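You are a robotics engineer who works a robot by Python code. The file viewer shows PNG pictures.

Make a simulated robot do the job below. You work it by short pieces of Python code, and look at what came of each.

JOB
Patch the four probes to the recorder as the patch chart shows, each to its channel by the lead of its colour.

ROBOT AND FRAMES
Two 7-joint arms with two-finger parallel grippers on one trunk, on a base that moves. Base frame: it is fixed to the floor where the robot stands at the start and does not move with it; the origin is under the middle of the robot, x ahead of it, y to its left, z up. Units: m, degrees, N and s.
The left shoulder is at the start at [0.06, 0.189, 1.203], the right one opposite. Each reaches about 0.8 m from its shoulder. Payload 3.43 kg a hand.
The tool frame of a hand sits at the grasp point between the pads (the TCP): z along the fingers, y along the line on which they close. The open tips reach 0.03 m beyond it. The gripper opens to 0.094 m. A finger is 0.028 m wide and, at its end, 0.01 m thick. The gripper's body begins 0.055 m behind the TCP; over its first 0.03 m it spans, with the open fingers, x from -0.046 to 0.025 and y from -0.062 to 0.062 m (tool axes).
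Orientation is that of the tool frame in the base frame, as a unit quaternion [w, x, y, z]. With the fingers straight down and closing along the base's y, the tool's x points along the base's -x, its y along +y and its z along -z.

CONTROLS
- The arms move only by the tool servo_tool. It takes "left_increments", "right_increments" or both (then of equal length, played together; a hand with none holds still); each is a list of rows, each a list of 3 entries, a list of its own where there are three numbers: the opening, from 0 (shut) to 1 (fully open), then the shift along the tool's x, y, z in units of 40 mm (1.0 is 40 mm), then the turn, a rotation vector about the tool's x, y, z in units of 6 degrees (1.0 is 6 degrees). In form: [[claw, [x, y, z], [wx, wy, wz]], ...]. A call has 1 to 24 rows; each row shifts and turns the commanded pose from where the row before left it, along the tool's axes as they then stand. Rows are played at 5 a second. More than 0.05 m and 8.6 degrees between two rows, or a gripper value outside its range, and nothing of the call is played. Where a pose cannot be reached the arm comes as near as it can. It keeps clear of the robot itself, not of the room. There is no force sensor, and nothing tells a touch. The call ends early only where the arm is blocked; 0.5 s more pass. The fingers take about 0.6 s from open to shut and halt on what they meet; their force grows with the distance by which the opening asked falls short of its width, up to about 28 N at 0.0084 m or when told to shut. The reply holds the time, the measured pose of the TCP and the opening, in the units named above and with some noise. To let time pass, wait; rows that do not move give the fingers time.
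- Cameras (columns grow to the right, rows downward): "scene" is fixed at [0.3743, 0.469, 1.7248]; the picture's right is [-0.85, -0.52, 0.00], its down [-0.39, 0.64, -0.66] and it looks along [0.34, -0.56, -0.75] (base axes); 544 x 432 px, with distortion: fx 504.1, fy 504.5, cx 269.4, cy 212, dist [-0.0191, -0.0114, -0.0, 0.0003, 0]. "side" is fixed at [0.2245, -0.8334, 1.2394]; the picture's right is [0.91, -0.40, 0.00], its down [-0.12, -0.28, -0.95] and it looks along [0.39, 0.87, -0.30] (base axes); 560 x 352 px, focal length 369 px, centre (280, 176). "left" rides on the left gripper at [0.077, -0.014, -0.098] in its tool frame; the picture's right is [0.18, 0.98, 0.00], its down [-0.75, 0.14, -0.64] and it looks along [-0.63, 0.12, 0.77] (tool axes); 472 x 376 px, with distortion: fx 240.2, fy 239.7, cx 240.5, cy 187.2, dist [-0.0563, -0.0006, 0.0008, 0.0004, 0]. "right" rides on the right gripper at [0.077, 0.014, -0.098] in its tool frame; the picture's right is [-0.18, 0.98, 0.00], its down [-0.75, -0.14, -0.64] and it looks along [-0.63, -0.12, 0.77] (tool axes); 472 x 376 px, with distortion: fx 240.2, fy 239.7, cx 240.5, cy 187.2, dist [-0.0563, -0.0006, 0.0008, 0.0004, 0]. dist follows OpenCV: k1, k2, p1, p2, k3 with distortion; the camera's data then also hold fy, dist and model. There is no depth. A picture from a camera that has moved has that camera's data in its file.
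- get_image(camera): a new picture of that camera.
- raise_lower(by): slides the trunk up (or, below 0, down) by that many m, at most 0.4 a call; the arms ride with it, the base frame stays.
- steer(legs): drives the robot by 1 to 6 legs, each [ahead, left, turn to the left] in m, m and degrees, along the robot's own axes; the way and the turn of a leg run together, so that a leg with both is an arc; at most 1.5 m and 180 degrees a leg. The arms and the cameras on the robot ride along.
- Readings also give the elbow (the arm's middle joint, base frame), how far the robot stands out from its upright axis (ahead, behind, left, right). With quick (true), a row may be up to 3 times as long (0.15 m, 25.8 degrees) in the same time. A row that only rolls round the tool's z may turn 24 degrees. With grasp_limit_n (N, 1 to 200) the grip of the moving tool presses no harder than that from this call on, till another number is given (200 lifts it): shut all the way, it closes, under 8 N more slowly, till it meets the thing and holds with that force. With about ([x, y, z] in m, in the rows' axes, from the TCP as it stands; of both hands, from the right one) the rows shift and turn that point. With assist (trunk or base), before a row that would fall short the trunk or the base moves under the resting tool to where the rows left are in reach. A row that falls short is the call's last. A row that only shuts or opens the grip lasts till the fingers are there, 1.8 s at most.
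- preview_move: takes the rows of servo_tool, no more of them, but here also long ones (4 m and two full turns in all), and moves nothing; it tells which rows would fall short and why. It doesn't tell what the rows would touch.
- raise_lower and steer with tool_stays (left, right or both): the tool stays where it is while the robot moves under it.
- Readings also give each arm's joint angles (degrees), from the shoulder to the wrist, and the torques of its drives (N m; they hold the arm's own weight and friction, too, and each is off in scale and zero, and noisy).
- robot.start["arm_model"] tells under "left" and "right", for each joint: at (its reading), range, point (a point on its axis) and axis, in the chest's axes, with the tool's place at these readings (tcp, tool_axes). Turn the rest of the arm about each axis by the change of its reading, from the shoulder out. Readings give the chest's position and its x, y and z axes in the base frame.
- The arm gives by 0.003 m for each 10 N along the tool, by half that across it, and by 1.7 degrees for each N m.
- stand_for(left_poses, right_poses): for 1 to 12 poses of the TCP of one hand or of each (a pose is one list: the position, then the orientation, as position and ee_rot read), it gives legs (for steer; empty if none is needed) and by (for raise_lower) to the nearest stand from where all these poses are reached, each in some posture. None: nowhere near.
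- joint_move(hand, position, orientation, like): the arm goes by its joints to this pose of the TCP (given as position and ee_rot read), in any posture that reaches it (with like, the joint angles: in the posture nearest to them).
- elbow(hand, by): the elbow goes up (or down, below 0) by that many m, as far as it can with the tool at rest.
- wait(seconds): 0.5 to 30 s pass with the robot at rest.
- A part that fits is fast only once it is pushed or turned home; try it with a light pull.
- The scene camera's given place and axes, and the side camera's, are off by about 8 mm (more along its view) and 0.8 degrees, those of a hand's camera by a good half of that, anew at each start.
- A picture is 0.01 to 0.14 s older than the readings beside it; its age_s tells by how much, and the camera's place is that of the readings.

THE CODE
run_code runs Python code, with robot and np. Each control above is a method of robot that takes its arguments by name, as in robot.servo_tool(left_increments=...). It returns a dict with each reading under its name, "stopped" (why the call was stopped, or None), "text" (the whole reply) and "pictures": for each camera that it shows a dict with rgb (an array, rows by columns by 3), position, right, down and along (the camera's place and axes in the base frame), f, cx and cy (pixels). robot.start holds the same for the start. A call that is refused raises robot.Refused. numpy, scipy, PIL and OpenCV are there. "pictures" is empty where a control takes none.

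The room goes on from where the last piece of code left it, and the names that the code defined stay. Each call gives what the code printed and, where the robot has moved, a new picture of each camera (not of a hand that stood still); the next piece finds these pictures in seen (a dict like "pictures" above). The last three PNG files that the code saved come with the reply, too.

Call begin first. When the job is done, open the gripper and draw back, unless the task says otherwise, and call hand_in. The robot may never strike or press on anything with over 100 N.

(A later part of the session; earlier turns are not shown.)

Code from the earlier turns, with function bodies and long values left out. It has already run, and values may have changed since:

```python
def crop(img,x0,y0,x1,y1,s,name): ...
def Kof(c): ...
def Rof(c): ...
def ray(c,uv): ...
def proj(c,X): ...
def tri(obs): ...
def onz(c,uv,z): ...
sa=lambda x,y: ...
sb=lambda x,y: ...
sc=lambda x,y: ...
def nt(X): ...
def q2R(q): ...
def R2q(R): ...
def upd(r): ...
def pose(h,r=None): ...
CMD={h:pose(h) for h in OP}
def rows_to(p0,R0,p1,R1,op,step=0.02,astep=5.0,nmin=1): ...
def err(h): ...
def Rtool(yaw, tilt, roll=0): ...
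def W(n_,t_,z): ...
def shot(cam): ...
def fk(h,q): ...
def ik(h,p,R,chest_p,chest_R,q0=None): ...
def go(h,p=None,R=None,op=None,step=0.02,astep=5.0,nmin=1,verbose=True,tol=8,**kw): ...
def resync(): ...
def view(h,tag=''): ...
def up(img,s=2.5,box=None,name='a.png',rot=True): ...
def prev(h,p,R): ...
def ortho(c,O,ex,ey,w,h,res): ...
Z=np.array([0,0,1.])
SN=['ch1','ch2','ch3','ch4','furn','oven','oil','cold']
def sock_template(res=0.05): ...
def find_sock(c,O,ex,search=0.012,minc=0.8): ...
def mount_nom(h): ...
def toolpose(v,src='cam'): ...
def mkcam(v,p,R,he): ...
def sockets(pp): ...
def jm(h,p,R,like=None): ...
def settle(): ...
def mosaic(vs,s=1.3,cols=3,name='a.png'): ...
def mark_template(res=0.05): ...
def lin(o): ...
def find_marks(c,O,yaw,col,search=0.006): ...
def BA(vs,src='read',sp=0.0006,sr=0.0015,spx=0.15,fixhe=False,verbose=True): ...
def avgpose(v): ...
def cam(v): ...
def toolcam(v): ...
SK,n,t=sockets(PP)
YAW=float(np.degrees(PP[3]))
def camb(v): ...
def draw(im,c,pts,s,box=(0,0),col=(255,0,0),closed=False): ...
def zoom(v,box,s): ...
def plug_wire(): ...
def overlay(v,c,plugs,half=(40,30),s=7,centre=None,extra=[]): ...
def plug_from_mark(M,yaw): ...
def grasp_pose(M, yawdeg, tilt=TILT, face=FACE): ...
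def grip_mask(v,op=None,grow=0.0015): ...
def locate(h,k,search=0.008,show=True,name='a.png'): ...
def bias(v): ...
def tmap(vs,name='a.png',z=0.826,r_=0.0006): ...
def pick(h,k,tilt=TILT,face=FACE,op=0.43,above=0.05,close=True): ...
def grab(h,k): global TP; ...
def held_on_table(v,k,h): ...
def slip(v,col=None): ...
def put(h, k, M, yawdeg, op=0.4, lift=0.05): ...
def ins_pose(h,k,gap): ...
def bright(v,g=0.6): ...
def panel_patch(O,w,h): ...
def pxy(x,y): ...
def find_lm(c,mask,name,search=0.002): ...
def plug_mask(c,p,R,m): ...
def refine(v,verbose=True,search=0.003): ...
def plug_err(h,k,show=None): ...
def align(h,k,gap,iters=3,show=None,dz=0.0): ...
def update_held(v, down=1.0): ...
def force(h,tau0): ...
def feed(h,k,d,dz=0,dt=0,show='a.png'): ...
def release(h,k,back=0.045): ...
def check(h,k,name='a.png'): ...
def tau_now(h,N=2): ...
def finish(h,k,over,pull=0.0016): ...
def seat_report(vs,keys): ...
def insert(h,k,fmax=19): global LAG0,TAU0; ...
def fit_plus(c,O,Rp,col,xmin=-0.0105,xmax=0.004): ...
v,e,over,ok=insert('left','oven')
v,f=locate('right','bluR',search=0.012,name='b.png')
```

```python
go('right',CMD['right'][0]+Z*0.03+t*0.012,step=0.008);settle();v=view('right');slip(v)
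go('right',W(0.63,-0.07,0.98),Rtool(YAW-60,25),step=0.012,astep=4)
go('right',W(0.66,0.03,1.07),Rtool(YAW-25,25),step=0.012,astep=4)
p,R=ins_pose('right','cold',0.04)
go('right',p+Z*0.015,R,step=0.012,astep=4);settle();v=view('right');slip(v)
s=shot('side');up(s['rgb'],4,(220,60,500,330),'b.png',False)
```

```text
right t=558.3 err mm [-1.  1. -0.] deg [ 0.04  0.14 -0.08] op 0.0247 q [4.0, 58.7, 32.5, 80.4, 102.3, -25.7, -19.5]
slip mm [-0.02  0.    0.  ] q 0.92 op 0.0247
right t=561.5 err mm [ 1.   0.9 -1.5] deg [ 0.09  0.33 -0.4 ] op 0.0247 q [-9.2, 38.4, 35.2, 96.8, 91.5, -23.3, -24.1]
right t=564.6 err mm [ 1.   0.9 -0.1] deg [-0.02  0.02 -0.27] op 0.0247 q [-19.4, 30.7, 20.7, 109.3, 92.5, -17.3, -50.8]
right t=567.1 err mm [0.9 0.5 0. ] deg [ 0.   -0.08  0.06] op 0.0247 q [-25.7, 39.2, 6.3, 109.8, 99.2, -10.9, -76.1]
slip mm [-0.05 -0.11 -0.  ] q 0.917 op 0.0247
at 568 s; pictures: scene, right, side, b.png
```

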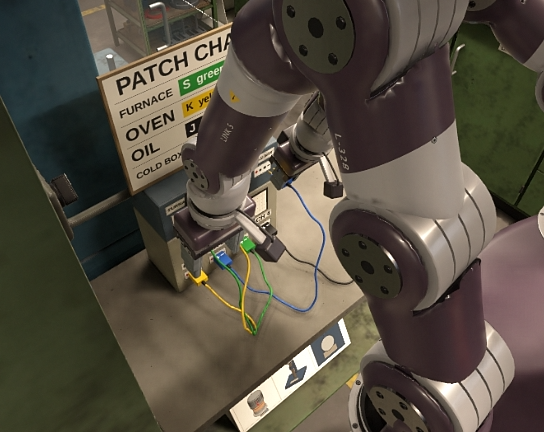

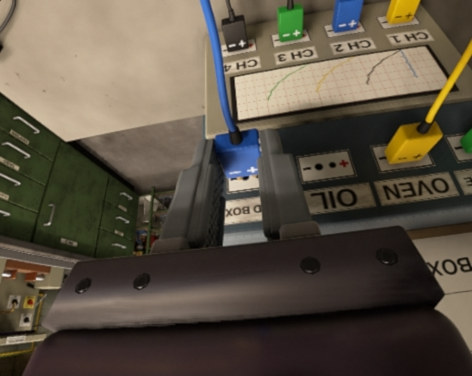

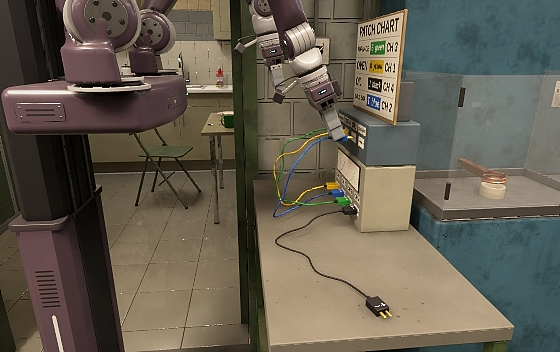

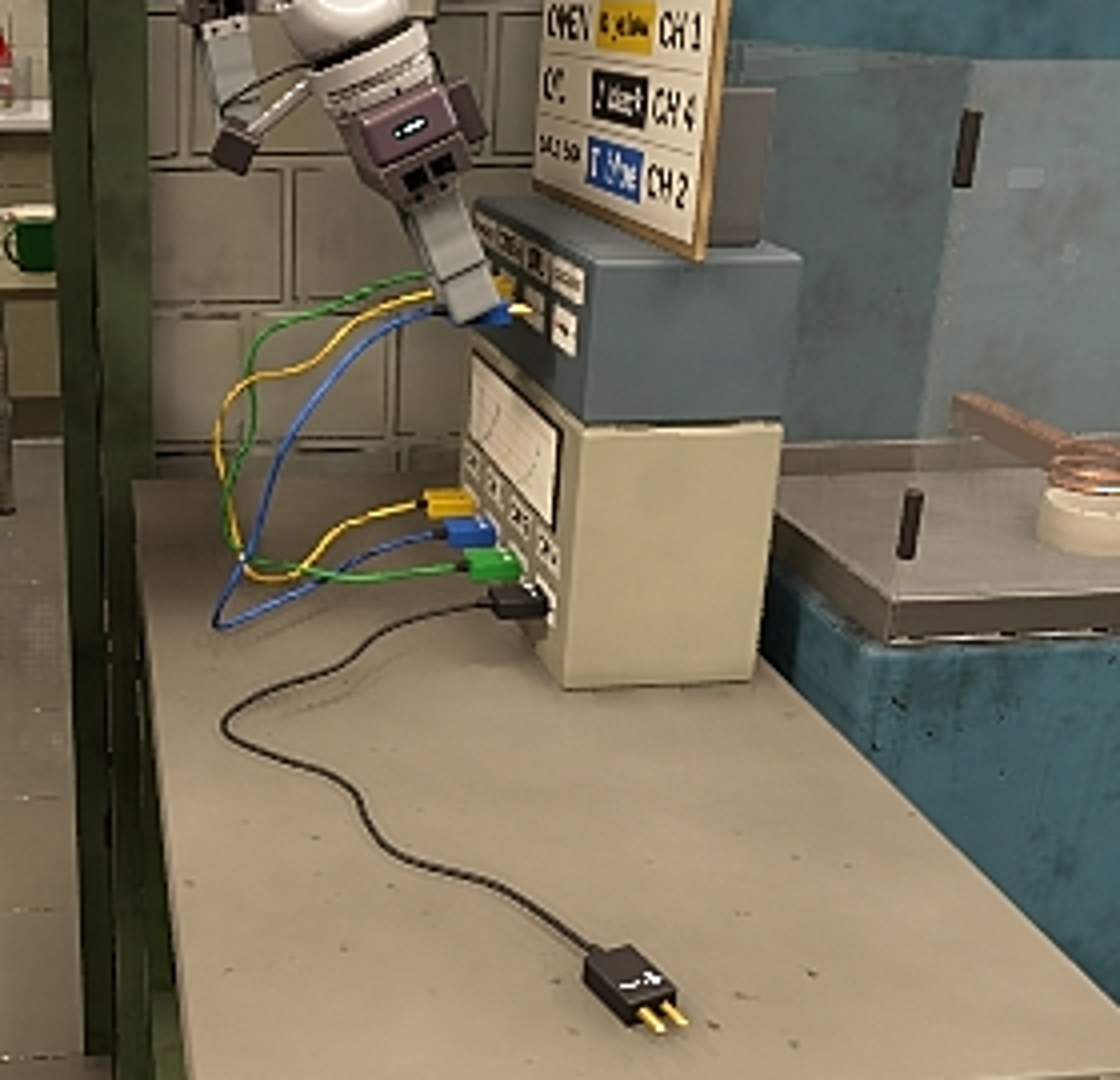

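```python
p,R=ins_pose('right','cold',0.030)
go('right',p,R,step=0.007);settle();v=view('right');update_held(v,0.85)
v=align('right','cold',0.020,4,'a.png')
```

```text
right t=568.5 err mm [-0.7 -1.2 -0.7] deg [ 0.03 -0.09 -0.05] op 0.0247 q [-25.0, 41.4, 8.4, 106.2, 95.9, -10.6, -73.3]
slip mm [-0.05 -0.11  0.  ] q 0.918 op 0.0247
 plug moved [-0.01 -0.11 -0.02]
 lm 14 rms px 0.27 corr [-0.2  0.1  0.1] | face(n,t,z) mm [-30.4  -0.8  -0.6] tip [-15.4  -0.8  -0.6] ang [-0.02 -0.01 -0.01] lag [-0.4 -0.7 -0.6]
 lm 13 rms px 0.32 corr [ 0.6  0.3 -0.2] | face(n,t,z) mm [-19.7   0.5  -0.2] tip [-4.7  0.5 -0.2] ang [-0.03  0.   -0.01] lag [-0.1 -0.2 -0.8]
 lm 13 rms px 0.32 corr [ 0.6  0.4 -0.2] | face(n,t,z) mm [-19.7   0.5  -0.2] tip [-4.7  0.5 -0.2] ang [-0.03  0.01 -0.01] lag [ 0.3  0.3 -1. ]
 lm 13 rms px 0.34 corr [ 0.6 -0.1  0.3] | face(n,t,z) mm [-20.   -0.4   0.6] tip [-5.  -0.4  0.6] ang [-0.03  0.02 -0.01] lag [ 0.2 -0.1 -0.4]
at 573 s; pictures: scene, right, side, a.png
```

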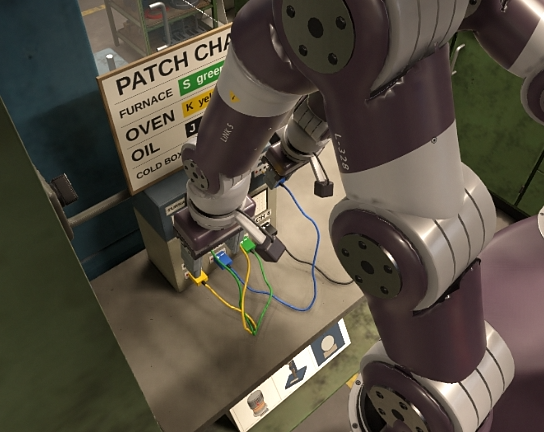

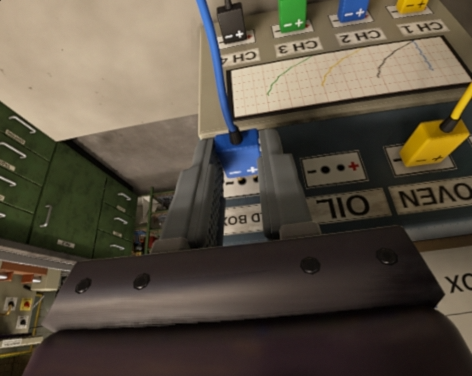

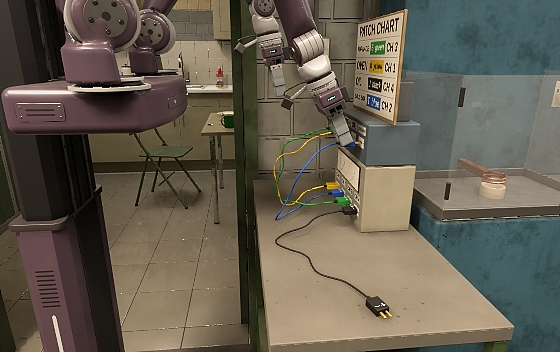

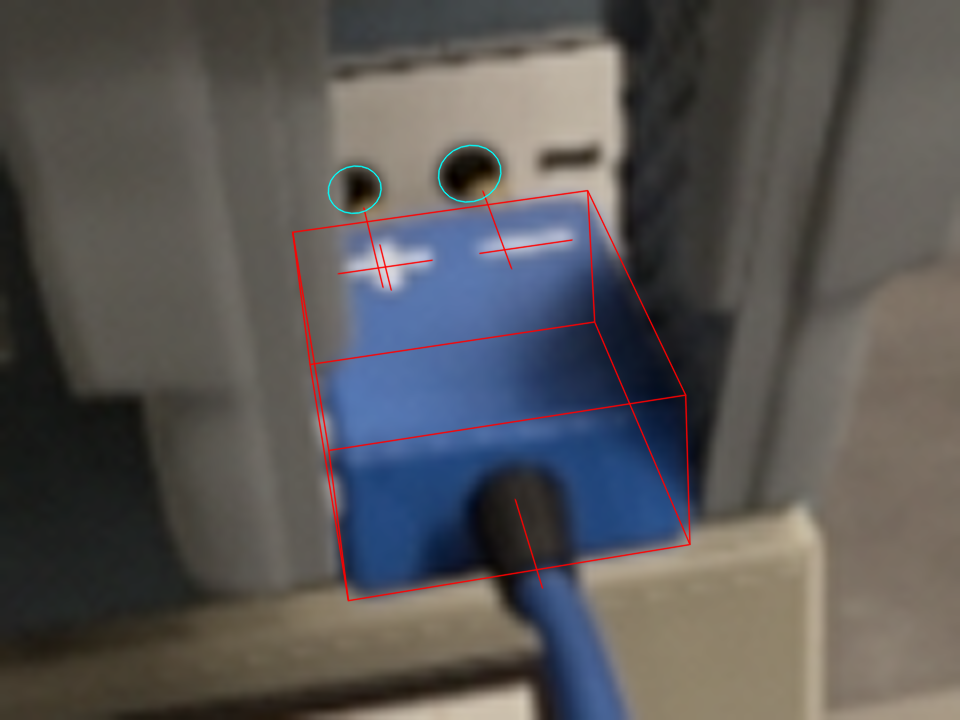

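```python
v,e,over,ok=insert('right','cold')
if ok and -e@n<0.0018: v=finish('right','cold',over)
```

```text
lm 14 rms px 0.35 corr [ 0.9 -0.4 -0.2] | face(n,t,z) mm [-17.7  -0.2   0.8] tip [-2.7 -0.2  0.8] ang [-0.05  0.05  0.02] lag [-0.4  0.1 -0.2]
 lm 14 rms px 0.34 corr [ 0.7  0.7 -0.2] | face(n,t,z) mm [-14.5   0.1   1.1] tip [0.5 0.1 1.1] ang [-0.03  0.05  0.07] lag [-0.2  0.2  0.5]
slip mm [-0.02  0.05  0.  ] q 0.922 op 0.0247
   force n,t,z [ 0.5 -0.6  0.4]
 lm 14 rms px 0.32 corr [ 0.2  0.5 -0.2] | face(n,t,z) mm [-11.9   0.3   1.4] tip [3.1 0.4 1.4] ang [0.01 0.05 0.21] lag [-0.6  0.4  0.8]
slip mm [ 0.03  0.05 -0.  ] q 0.918 op 0.0247
   force n,t,z [ 4.4 -1.6 -2.8]
 lm 14 rms px 0.36 corr [ 0.3 -0.1 -0.3] | face(n,t,z) mm [-8.8  0.3  1.4] tip [6.2 0.4 1.4] ang [0.07 0.07 0.11] lag [-0.5  0.4  0.8]
slip mm [0.02 0.06 0.  ] q 0.917 op 0.0247
   force n,t,z [ 4.  -2.  -1.8]
 lm 14 rms px 0.36 corr [ 0.2 -0.1 -0.3] | face(n,t,z) mm [-8.4  0.3  1.4] tip [6.6 0.3 1.4] ang [0.05 0.11 0.15] lag [-2.   0.4  0.8]
slip mm [ 0.03  0.06 -0.  ] q 0.915 op 0.0247
   force n,t,z [ 6.6 -1.6 -2.5]
 lm 14 rms px 0.35 corr [-0.2  0.6  0.5] | face(n,t,z) mm [-7.4  0.3  1.4] tip [7.6 0.4 1.4] ang [0.05 0.21 0.18] lag [-3.   0.3  0.9]
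slip mm [ 0.02  0.06 -0.  ] q 0.916 op 0.0247
   force n,t,z [ 9.5 -1.8 -3.3]
 lm 14 rms px 0.36 corr [ 0.2 -0.1 -0.9] | face(n,t,z) mm [-6.6  0.2  1.5] tip [8.4 0.3 1.4] ang [0.06 0.29 0.19] lag [-4.2  0.3  1. ]
slip mm [0.02 0.07 0.  ] q 0.902 op 0.0247
   force n,t,z [14.1 -1.8 -4.8]
 lm 14 rms px 0.36 corr [ 0.3 -0.1 -1. ] | face(n,t,z) mm [-6.1  0.2  1.5] tip [8.9 0.3 1.4] ang [0.12 0.38 0.26] lag [-5.6  0.2  1. ]
slip mm [ 0.02  0.08 -0.  ] q 0.906 op 0.0247
   force n,t,z [17.  -3.3 -4.7]
 lm 14 rms px 0.36 corr [ 0.3 -0.2 -0. ] | face(n,t,z) mm [-2.4  0.3  1.3] tip [12.6  0.3  1.3] ang [0.06 0.28 0.15] lag [-4.   0.3  0.8]
slip mm [0.01 0.06 0.  ] q 0.896 op 0.0247
   force n,t,z [12.2 -2.6 -4.1]
 lm 14 rms px 0.36 corr [ 0.3 -0.2  0. ] | face(n,t,z) mm [-2.   0.3  1.3] tip [13.   0.3  1.2] ang [0.03 0.33 0.21] lag [-5.6  0.3  0.9]
slip mm [0.03 0.07 0.  ] q 0.896 op 0.0247
   force n,t,z [17.  -2.5 -5.8]
 lm 14 rms px 0.36 corr [ 0.2 -0.  -0.3] | face(n,t,z) mm [-2.1  0.2  1.3] tip [12.9  0.3  1.2] ang [0.06 0.46 0.23] lag [-7.6  0.2  0.9]
slip mm [0.03 0.07 0.  ] q 0.895 op 0.0247
   force n,t,z [21.7 -4.1 -5.7]
 lm 14 rms px 0.36 corr [ 0.2 -0.  -0.3] | face(n,t,z) mm [-2.   0.2  1.3] tip [13.   0.3  1.2] ang [0.05 0.57 0.22] lag [-9.5  0.3  1. ]
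slip mm [ 0.04  0.08 -0.  ] q 0.895 op 0.0247
   force n,t,z [24.9 -4.4 -5.4]
STOPS at gap 2.0 mm, over 9.1
at 585 s; pictures: scene, right, side, a.png
```

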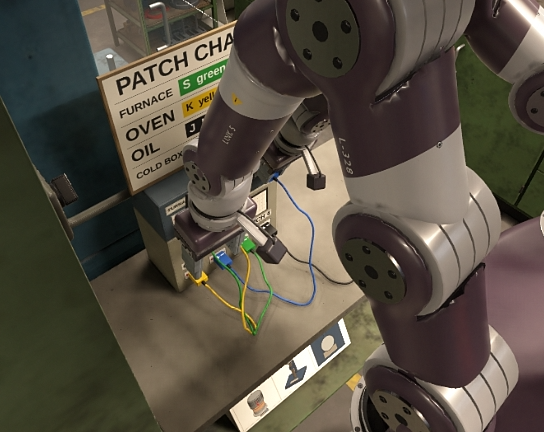

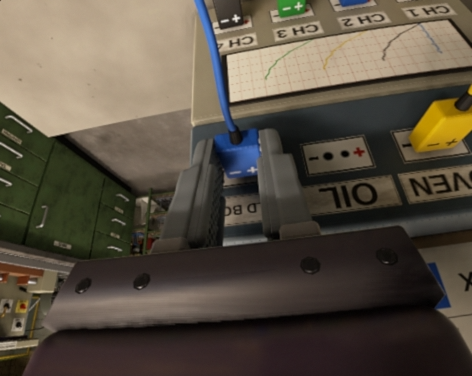

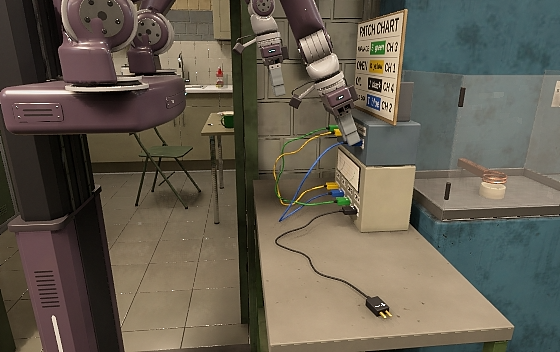

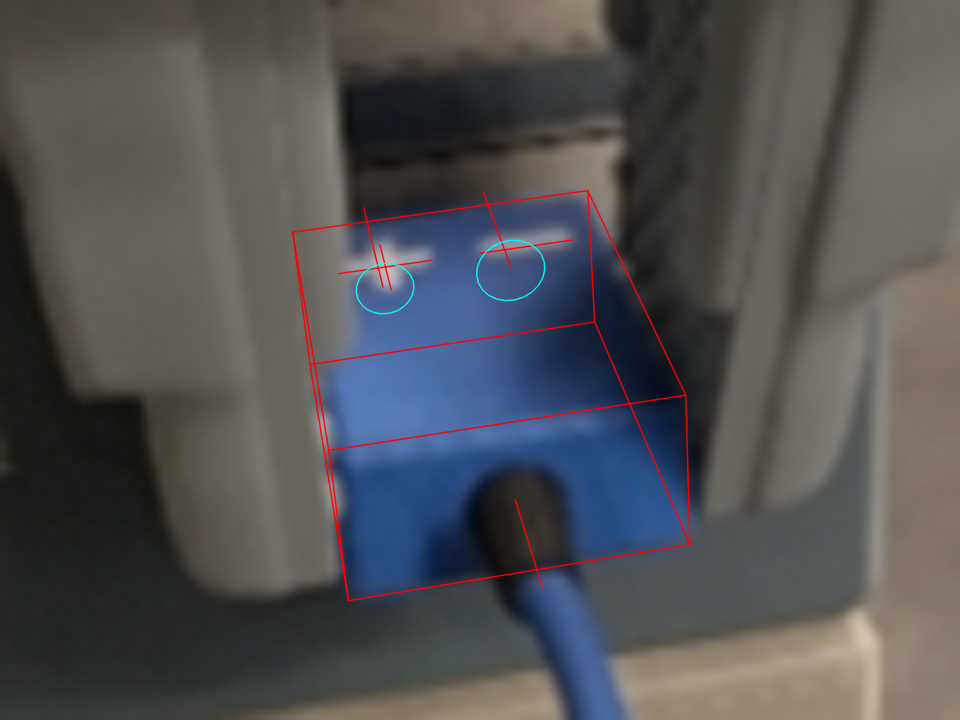

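```python
v=finish('right','cold',over)
```

```text
lm 14 rms px 0.36 corr [ 0.2 -0.  -0.3] | face(n,t,z) mm [-2.   0.2  1.3] tip [13.   0.3  1.2] ang [0.05 0.57 0.22] lag [-9.5  0.3  1. ]
 lm 14 rms px 0.38 corr [ 0.4 -0.7  0.1] | face(n,t,z) mm [-2.1  0.3  1.3] tip [12.9  0.3  1.2] ang [0.04 0.07 0.04] lag [1.  0.4 0.6]
slip mm [0.04 0.07 0.  ] q 0.894 op 0.0247
   force n,t,z [-4.2 -0.   2.7]
 pull moved it 0.06 mm
 lm 14 rms px 0.36 corr [ 0.1 -0.3  0.6] | face(n,t,z) mm [-2.   0.2  1.3] tip [13.   0.3  1.2] ang [0.01 0.32 0.16] lag [-5.5  0.3  0.8]
slip mm [ 0.05  0.08 -0.  ] q 0.898 op 0.0247
   force n,t,z [15.8 -1.9 -5.6]
 after press 0.02 mm
right t=594.1 err mm [0.3 1.7 2.1] deg [ 0.17  0.13 -0.4 ] op 0.0361 q [-25.4, 41.1, -4.1, 114.3, 119.0, -12.3, -96.1]
 lm 17 rms px 0.30 corr [-0.2  0.4 -0.2] cold bluR marks off home (mm) (array([ 0.1, -0.1,  0. ]), np.float64(0.97), np.float64(-0.3))
at 595 s; pictures: scene, right, side, a.png
```

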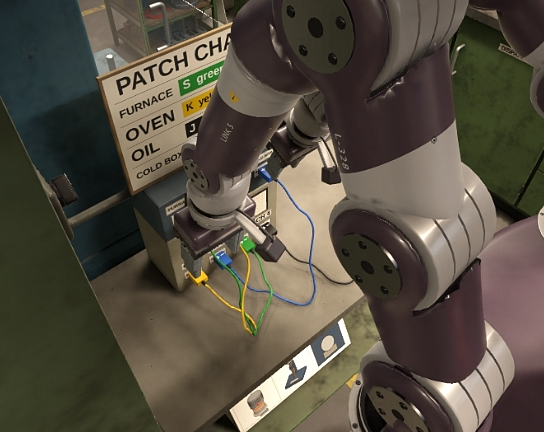

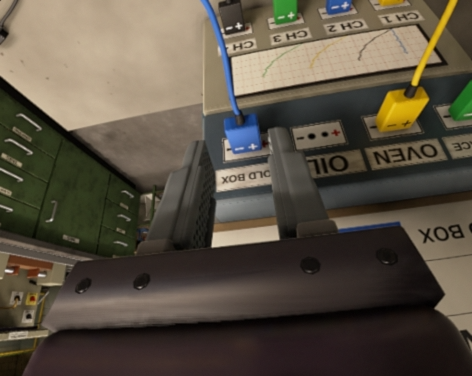

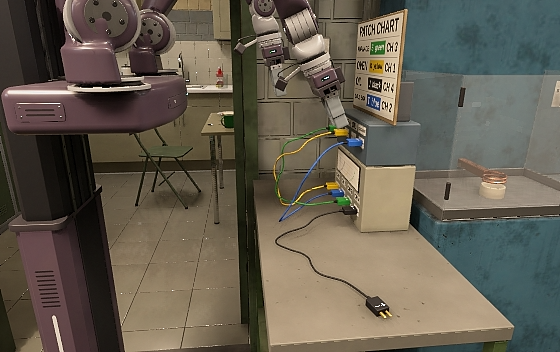

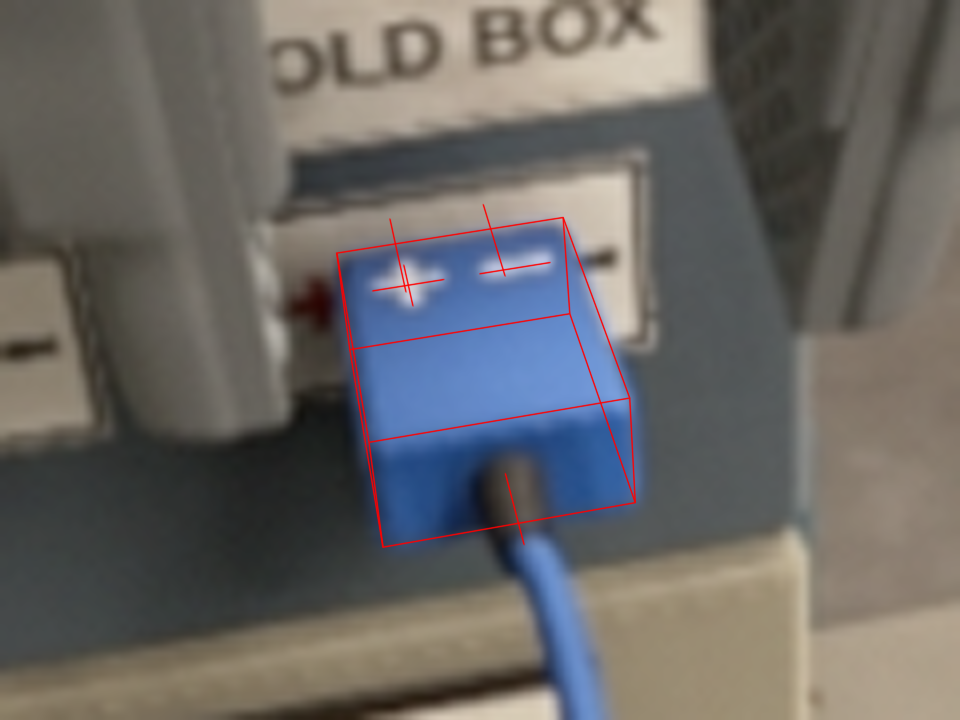

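```python
go('right',W(0.67,0.08,1.14),op=0.43,step=0.012)
go('right',W(0.66,-0.13,1.10),Rtool(YAW-25,22),step=0.018)
go('right',W(0.69,-0.19,0.94),Rtool(YAW-74,22),astep=6,step=0.018);settle()
v,f=locate('right','blkR',search=0.012,name='b.png')
if f is not None: v=pick('right','blkR',above=0.04,face=0.030)
```

```text
right t=596.1 err mm [-1.3 -0.4  1.4] deg [ 0.19  0.24 -0.4 ] op 0.0408 q [-21.2, 33.5, -5.2, 122.6, 122.5, -10.7, -103.4]
right t=599.6 err mm [-1.3  0.3 -0.2] deg [ 0.14  0.   -0.09] op 0.0408 q [8.1, 30.9, 7.6, 119.6, 95.4, -6.2, -79.6]
right t=602.2 err mm [-2.4 -0.7  0.4] deg [-0.09  0.09 -0.46] op 0.0408 q [9.2, 60.5, 14.9, 85.6, 114.0, -21.9, -52.2]
blkR [ 0.6966 -0.2154  0.8352] moved [-0.2 -1.   0. ] yaw -74.1 q 0.978 scale 1.025
right t=603.7 err mm [-1.   0.7  1.7] deg [ 0.09  0.17 -0.43] op 0.0408 q [8.6, 65.4, 21.6, 75.6, 105.5, -23.6, -43.3]
blkR [ 0.6963 -0.2142  0.8352] moved [-0.2  1.2  0. ] yaw -73.9 q 0.972 scale 1.023
blkR [ 0.6966 -0.2141  0.8352] moved [0.2 0.1 0. ] yaw -74.4 q 0.979 scale 1.008
blkR [ 0.6969 -0.2137  0.8352] moved [0.3 0.4 0. ] yaw -74.1 q 0.97 scale 1.004
tool-goal [ 0.4 -0.2 -0.2] [0.12 0.28 0.47]
right t=609.2 err mm [-0.7 -0.5  0.3] deg [ 0.03  0.43 -0.43] op 0.0251 q [8.4, 73.7, 20.1, 69.1, 105.6, -23.6, -43.1]
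plug in tool [-15.96   0.2   38.05] [-179.54  -24.83 -180.  ] face ahead 30.5 tool z 0.8562 q 0.921
at 610 s; pictures: scene, right, side, b.png, a.png
```

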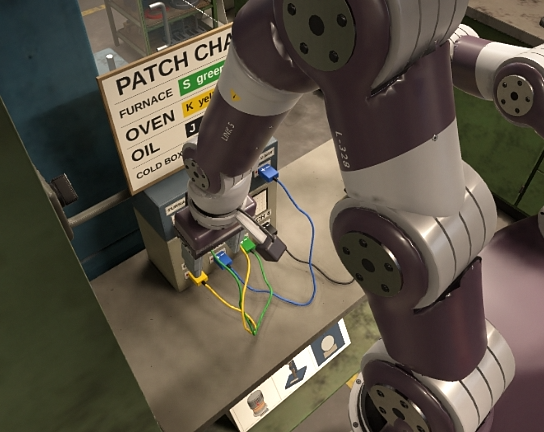

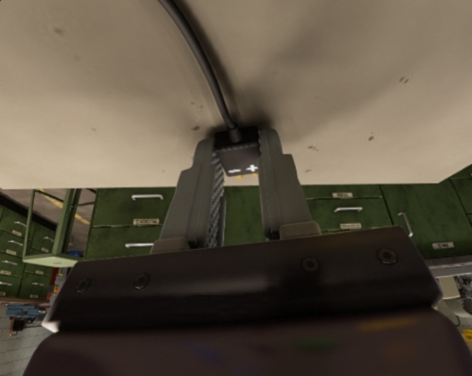

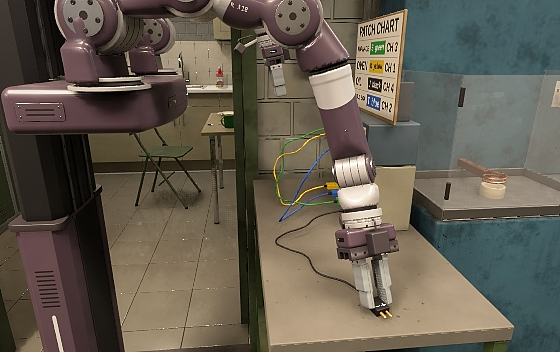

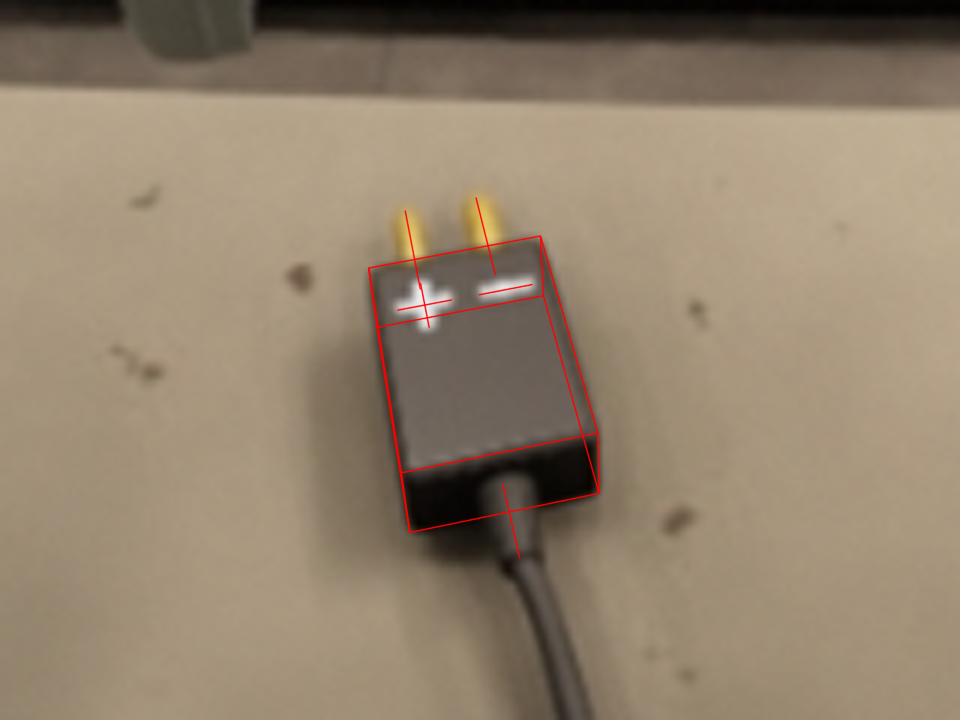

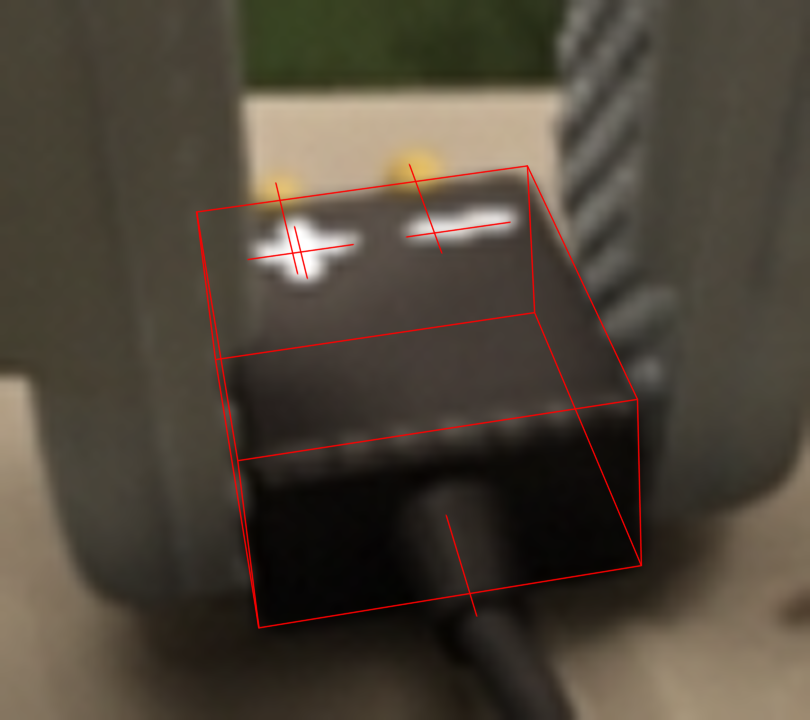

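```python
go('right',CMD['right'][0]+Z*0.03+t*0.008,step=0.008);settle();v=view('right');slip(v)
go('right',W(0.67,-0.12,1.0),Rtool(YAW-40,25),step=0.012,astep=4)
go('right',W(0.64,-0.01,1.11),Rtool(YAW-5,25),step=0.012,astep=4)
go('right',W(0.635,0.175,1.125),Rtool(YAW,25),step=0.01,astep=4);settle();v=view('right');slip(v)
s=shot('side');up(s['rgb'],5,(230,60,430,280),'b.png',False)
```

```text
right t=610.9 err mm [ 0.5 -1.1  1.3] deg [-0.05  0.35 -0.41] op 0.0251 q [7.3, 67.9, 20.4, 74.4, 106.9, -24.0, -43.4]
slip mm [0. 0. 0.] q 0.925 op 0.0251
right t=614.3 err mm [-0.3  1.   0.2] deg [-0.2  -0.03 -0.37] op 0.0251 q [2.3, 31.7, 41.9, 91.0, 72.2, -15.9, -36.4]
right t=617.7 err mm [1.  1.5 0.4] deg [-0.39  0.07 -0.23] op 0.0251 q [-9.2, 14.7, 29.0, 115.0, 64.9, -7.1, -51.7]
right t=622.1 err mm [1.9 1.8 0.7] deg [-0.29  0.24 -0.2 ] op 0.0251 q [-37.2, 38.1, -5.7, 118.9, 119.4, -17.3, -85.9]
slip mm [ 0.05 -0.11  0.  ] q 0.931 op 0.0251
at 623 s; pictures: scene, right, side, b.png
```

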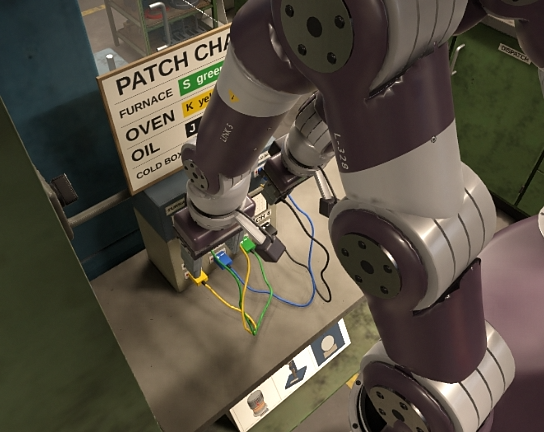

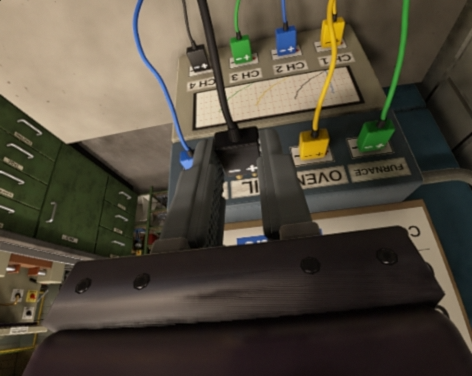

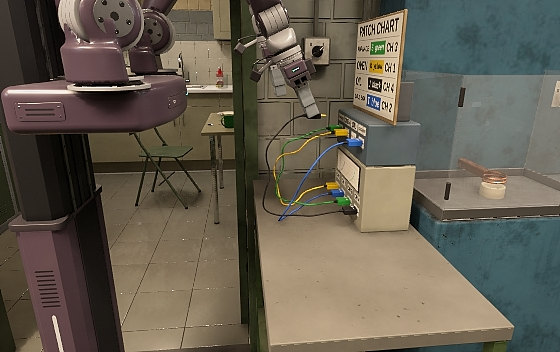

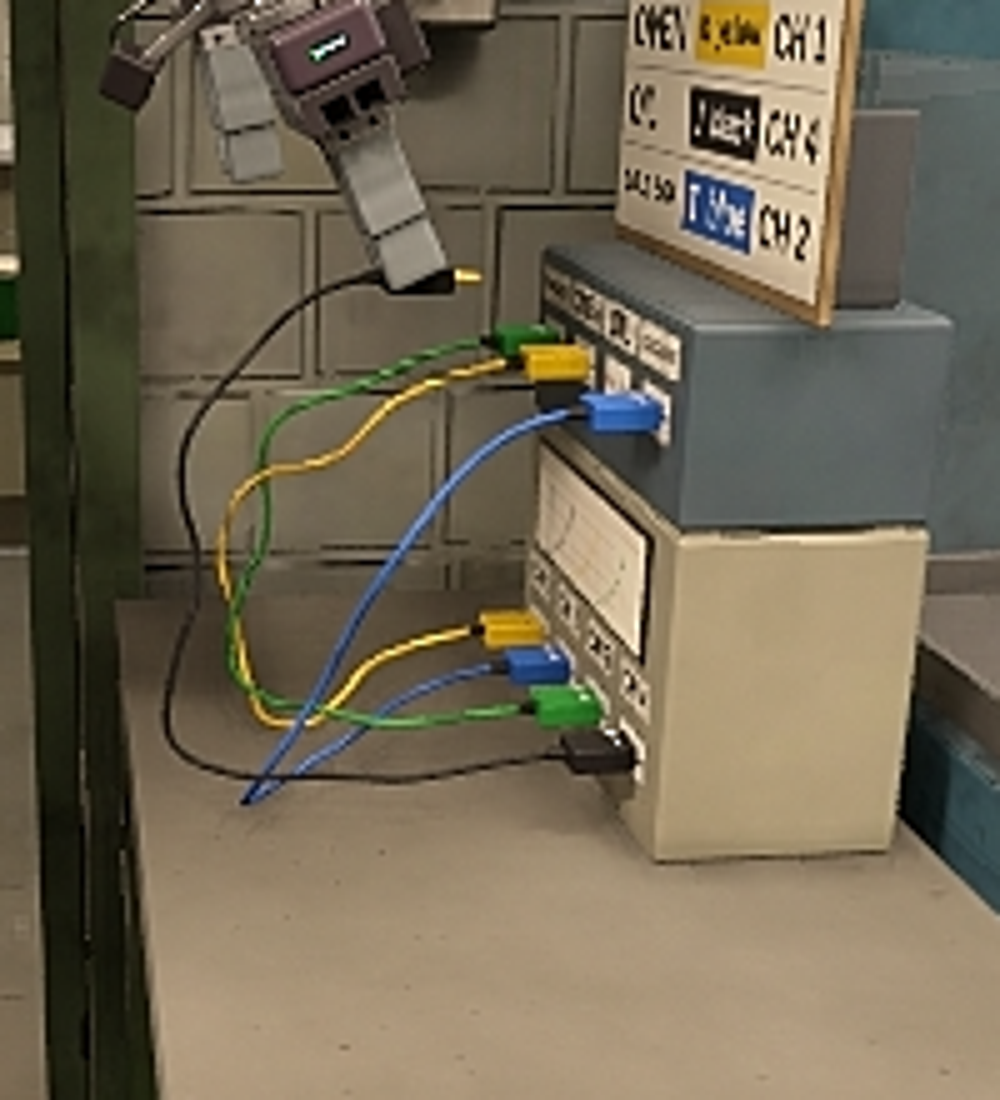

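```python
p,R=ins_pose('right','oil',0.032)
go('right',p+Z*0.022-n*0.008,R,step=0.008)
go('right',p,R,step=0.007);settle();v=view('right');update_held(v,0.85)
v=align('right','oil',0.020,4,'a.png')
```

```text
right t=624.9 err mm [0.7 1.9 0.5] deg [ 0.1  -0.07 -0.2 ] op 0.0251 q [-33.5, 47.8, -6.5, 108.7, 122.6, -16.4, -92.6]
right t=626.1 err mm [ 0.3 -0.7  0.4] deg [ 0.1  -0.07 -0.2 ] op 0.0251 q [-32.9, 50.8, -5.0, 105.9, 117.2, -15.3, -87.5]
slip mm [ 0.06 -0.08 -0.  ] q 0.933 op 0.0251
 plug moved [ 0.01 -0.07  0.03]
 lm 12 rms px 0.26 corr [-0.   0.  -0.2] | face(n,t,z) mm [-32.5  -0.3   0.6] tip [-17.5  -0.4   0.5] ang [ 0.1   0.09 -0.17] lag [-0.5 -0.2  0.6]
 lm 12 rms px 0.27 corr [ 1.2  0.7 -0.8] | face(n,t,z) mm [-19.2   0.3   0.1] tip [-4.2  0.2  0.1] ang [-0.32 -0.   -0.23] lag [0.4 0.3 0.7]
at 628 s; pictures: scene, right, side, a.png
```

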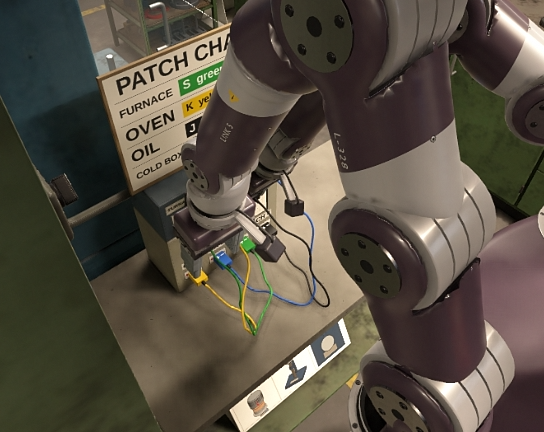

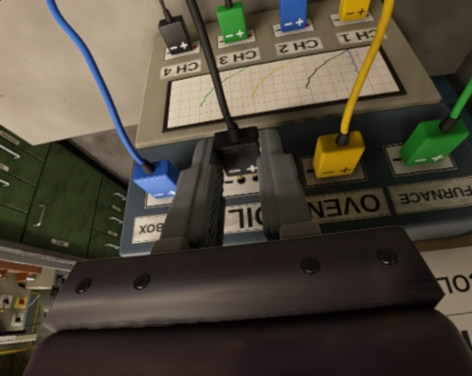

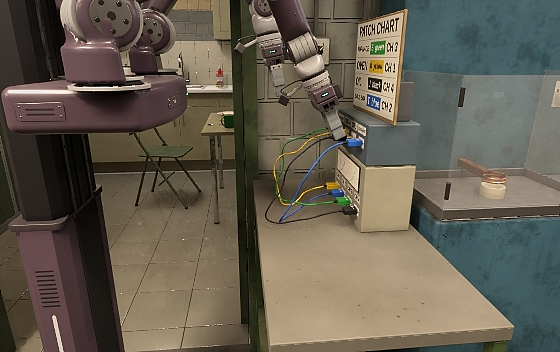

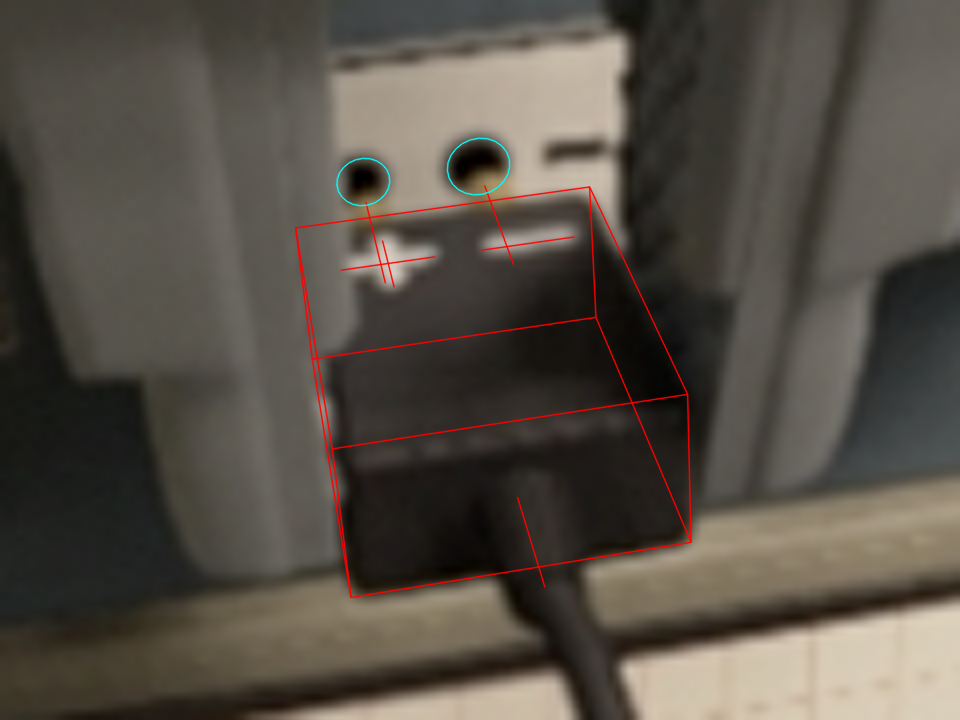

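```python
v,e,over,ok=insert('right','oil')
if ok and -e@n<0.0018: v=finish('right','oil',over)
```

```text
lm 13 rms px 0.32 corr [0.1 0.2 0.2] | face(n,t,z) mm [-16.7   0.3   0.4] tip [-1.7  0.2  0.4] ang [-0.3  -0.1  -0.22] lag [-0.2  0.3  0.9]
 lm 13 rms px 0.31 corr [0.6 0.1 1. ] | face(n,t,z) mm [-13.9   0.2  -0.7] tip [ 1.1  0.1 -0.6] ang [-0.29 -0.15 -0.21] lag [-0.4  0.4 -0. ]
slip mm [0.   0.01 0.  ] q 0.929 op 0.0251
   force n,t,z [ 0.2  0.3 -0.6]
 lm 13 rms px 0.30 corr [ 0.1  0.3 -0.2] | face(n,t,z) mm [-11.2   0.3  -0. ] tip [3.8 0.3 0. ] ang [-0.29 -0.1  -0.19] lag [-0.7  0.5  0.6]
slip mm [0.01 0.01 0.  ] q 0.928 op 0.0251
   force n,t,z [ 1.9  0.3 -1. ]
 lm 13 rms px 0.32 corr [ 0.5 -0.1 -0.2] | face(n,t,z) mm [-9.4  0.3  0.1] tip [5.6 0.3 0. ] ang [-0.4   0.19  0.2 ] lag [-1.8  0.3  0.9]
slip mm [0.01 0.02 0.  ] q 0.92 op 0.0251
   force n,t,z [4.2 0.3 0.2]
 lm 13 rms px 0.33 corr [-0.2  1.1 -0.3] | face(n,t,z) mm [-6.3  0.5  0. ] tip [ 8.7  0.5 -0. ] ang [-0.36  0.3   0.22] lag [-1.6  0.5  0.9]
slip mm [0.   0.01 0.  ] q 0.914 op 0.0251
   force n,t,z [ 6.3  1.5 -0.8]
 lm 13 rms px 0.33 corr [0.4 0.1 0.1] | face(n,t,z) mm [-5.4  0.4  0.1] tip [ 9.6  0.5 -0. ] ang [-0.36  0.35  0.19] lag [-2.7  0.5  1. ]
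slip mm [-0.    0.02 -0.  ] q 0.905 op 0.0251
   force n,t,z [ 8.6  1.6 -1.7]
 lm 13 rms px 0.36 corr [0.7 0.4 0.2] | face(n,t,z) mm [-4.8  0.3  0.1] tip [10.2  0.4  0. ] ang [-0.3   0.38  0.38] lag [-4.1  0.2  1. ]
slip mm [-0.    0.02 -0.  ] q 0.91 op 0.0251
   force n,t,z [10.5 -1.  -0.7]
 lm 14 rms px 0.37 corr [-0.4  0.4 -0.4] | face(n,t,z) mm [-4.2  0.2  0.2] tip [10.8  0.3  0.1] ang [-0.24  0.43  0.31] lag [-5.4  0.1  1.1]
slip mm [-0.02  0.03  0.  ] q 0.908 op 0.0251
   force n,t,z [15.2 -0.8 -2.3]
 lm 13 rms px 0.40 corr [ 0.2  0.9 -0.3] | face(n,t,z) mm [-0.4 -0.   0.1] tip [14.6  0.1  0. ] ang [-0.28  0.34  0.28] lag [-3.7 -0.1  1. ]
slip mm [-0.04  0.04  0.  ] q 0.877 op 0.0251
   force n,t,z [10.   0.2 -0.1]
 lm 13 rms px 0.41 corr [ 0.1  0.8 -0.3] | face(n,t,z) mm [-0.1 -0.1  0.1] tip [14.9 -0.   0. ] ang [-0.25  0.34  0.34] lag [-4.7 -0.2  1. ]
slip mm [-0.05  0.05 -0.  ] q 0.871 op 0.0251
   force n,t,z [12.1 -1.4 -0.5]
 lm 13 rms px 0.41 corr [-0.3  0.9 -0.4] | face(n,t,z) mm [-0.  -0.1  0.1] tip [15. -0.  0.] ang [-0.25  0.48  0.22] lag [-5.8 -0.1  1.1]
slip mm [-0.05  0.05  0.  ] q 0.873 op 0.0251
   force n,t,z [17.2 -1.  -1.5]
 lm 13 rms px 0.42 corr [-0.1  0.4 -0.1] | face(n,t,z) mm [ 0.  -0.1  0.1] tip [15. -0.  0.] ang [-0.33  0.54  0.18] lag [-7.1 -0.   1.1]
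slip mm [-0.05  0.04 -0.  ] q 0.875 op 0.0251
   force n,t,z [19.2  0.9 -2.4]
STOPS at gap -0.0 mm, over 6.9
 lm 13 rms px 0.41 corr [-0.1  0.4 -0.1] | face(n,t,z) mm [ 0.  -0.1  0.1] tip [15. -0.  0.] ang [-0.33  0.54  0.18] lag [-7.1 -0.   1.1]
 lm 13 rms px 0.40 corr [-0.1 -0.1  0.3] | face(n,t,z) mm [ 0.1 -0.   0. ] tip [15.1  0.   0.1] ang [-0.27 -0.05  0.13] lag [1.2 0.  0.7]
slip mm [-0.05  0.04  0.  ] q 0.873 op 0.0251
   force n,t,z [-2.   1.1  0.2]
 pull moved it -0.07 mm
 lm 13 rms px 0.41 corr [-0.5 -0.3 -0.3] | face(n,t,z) mm [ 0.  -0.   0.1] tip [15.  0.  0.] ang [-0.34  0.38  0.13] lag [-5.2  0.   1. ]
slip mm [-0.05  0.05  0.  ] q 0.87 op 0.0251
   force n,t,z [16.2 -1.7 -2.7]
 after press -0.04 mm
right t=649.6 err mm [-1.9  1.   1.9] deg [-0.18  0.19  0.02] op 0.0358 q [-33.1, 46.5, -7.5, 107.5, 131.4, -18.5, -102.8]
 lm 13 rms px 0.29 corr [-0.3  1.1 -0.2] oil blkR marks off home (mm) (array([ 0.1, -0.1,  0. ]), np.float64(0.96), np.float64(0.4))
at 650 s; pictures: scene, right, side, a.png
```

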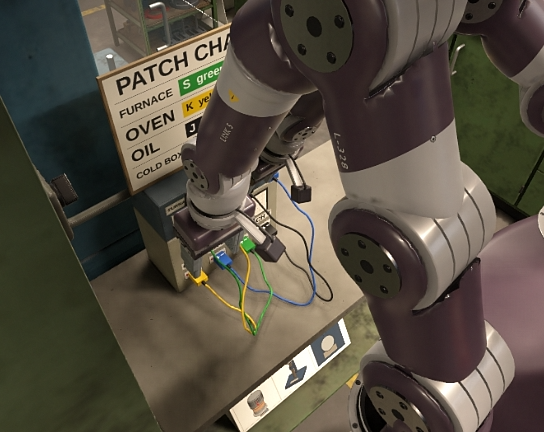

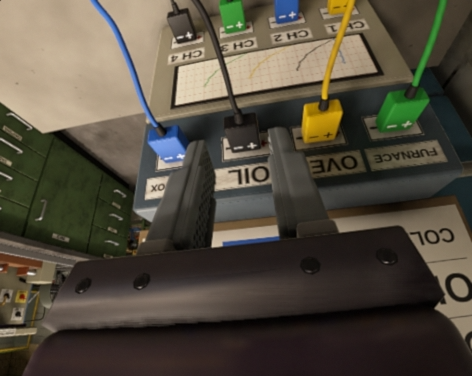

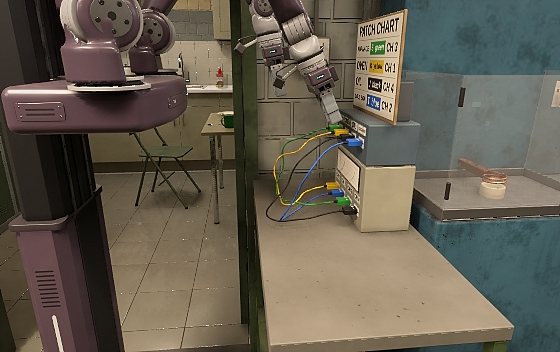

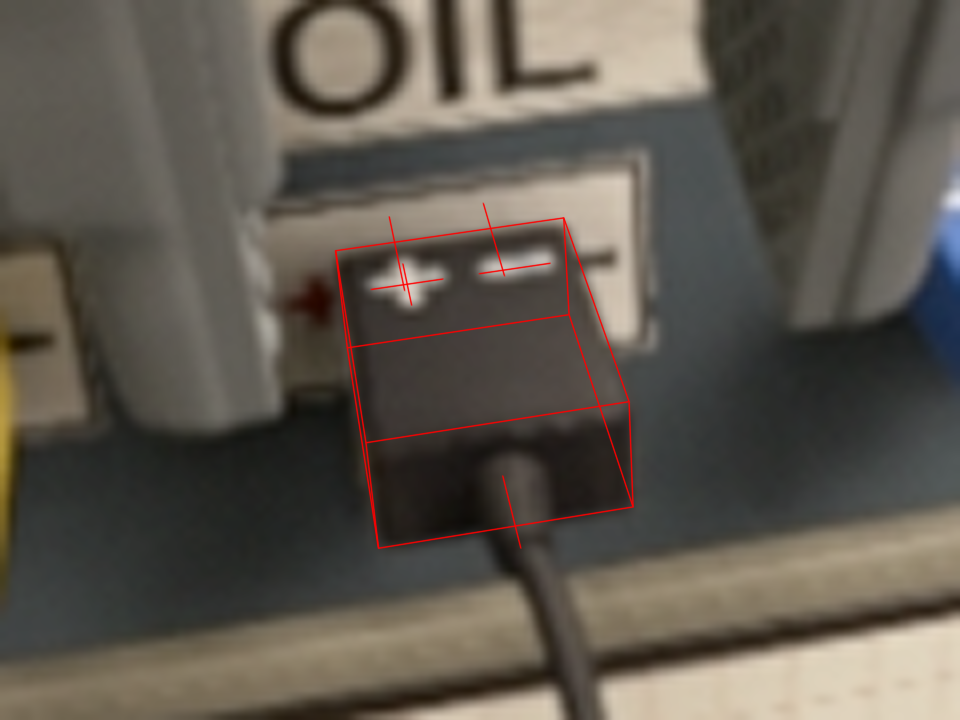

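```python
go('right',W(0.65,0.175,1.135),op=1.0,step=0.01)
go('left',op=1.0,nmin=3)
upd(robot.wait(seconds=5))
FV=[]
for a,b,z,yw,tl in [(0.65,0.19,1.135,0,25),(0.65,0.14,1.135,0,18),(0.62,0.03,1.11,35,20)]:
    go('right',W(a,b,z),Rtool(YAW+yw,tl),astep=4,step=0.012);settle();v=view('right','final');refine(v);FV.append(v);print()
v=view('left','final');refine(v);FV.append(v);print()
seat_report(FV,SN);mosaic([bright(x,0.8) for x in FV],2,2)
```

```text
right t=651.5 err mm [-1.2  0.5  0.5] deg [-0.17  0.3   0.01] op 0.0941 q [-35.9, 38.1, -6.2, 116.0, 128.3, -18.9, -97.0]
left t=653.3 err mm [ 0.8  0.4 -0.5] deg [-0.16  0.17 -0.04] op 0.0939 q [4.1, 23.9, -12.0, 140.7, 3.7, 15.6, -7.6]
right t=659.0 err mm [-0.1  0.5 -0.6] deg [-0.58  0.31  0.1 ] op 0.0941 q [-37.6, 39.2, -6.5, 114.2, 129.5, -20.0, -96.7]
 lm 16 rms px 0.19 corr [-0.4  0.9 -0.3] 
right t=660.8 err mm [0.4 0.5 0.4] deg [ 0.15 -0.07  0.13] op 0.0941 q [-29.4, 37.5, -7.9, 117.1, 153.2, -19.3, -126.3]
 lm 17 rms px 0.20 corr [-0.7  0.6 -0.3] 
STOPPED None
clock: 662.8
left_position: [0.6601, 0.1518, 1.1596]
left_ee_rot: [0.102, 0.156, 0.982, -0.018]
left_opening: 0.0939
left_joint angles: [4.0, 23.9, -12.0, 140.7, 3.6, 15.6, -7.4]
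left_joint torques: [0.62, -13.49, -5.82, -2.66, -0.01, -0.33, -0.04]
left_elbow: [0.4642, 0.2036, 1.5859]
right_position: [0.6326, -0.111, 1.1246]
right_ee_rot: [0.163, 0.022, 0.986, -0.005]
right_opening: 0.0941
right_joint angles: [-20.8, 34.0, -6.3, 126.7, 164.6, -7.1, -159.7]
right_joint torques: [-1.26, -13.52, -6.69, -5.07, -0.02, 0.25, -0.1]
right_elbow: [0.4174, -0.1136, 1.5484]
right hand out of reach, approached as far as the arm can: row 5 (row 5: joint 5 at its end (1 is at the shoulder); short by 0.006 m and 2.0 degrees)
right joints allow a turn about the tool's z of: [330.0, -10.0]
trunk travel left (down, up): [-0.864, 0.126]
robot x, y, heading: [0.2262, 0.0768, -18.1]
stands out: [0.481, 0.251, 0.271, 0.273]
chest position: [0.2274, 0.0756, 1.2924]
chest axes: [[0.9507, -0.3101, -0.0014], [0.3101, 0.9507, -0.0004], [0.0014, -0.0001, 1.0]]
Traceback (most recent call last):
  File "code78", line 7, in <module>
    go('right',W(a,b,z),Rtool(YAW+yw,tl),astep=4,step=0.012);settle();v=view('right','final');refine(v);FV.append(v);print()
    ~~^^^^^^^^^^^^^^^^^^^^^^^^^^^^^^^^^^^^^^^^^^^^^^^^^^^^^^
  File "code7", line 10, in go
    print('STOPPED',r['stopped']);CMD[h]=pose(h);print(r['text']);raise RuntimeError('stopped')
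                                                                  ^^^^^^^^^^^^^^^^^^^^^^^^^^^^^
RuntimeError: stopped
at 663 s; pictures: scene, right, left, side
```

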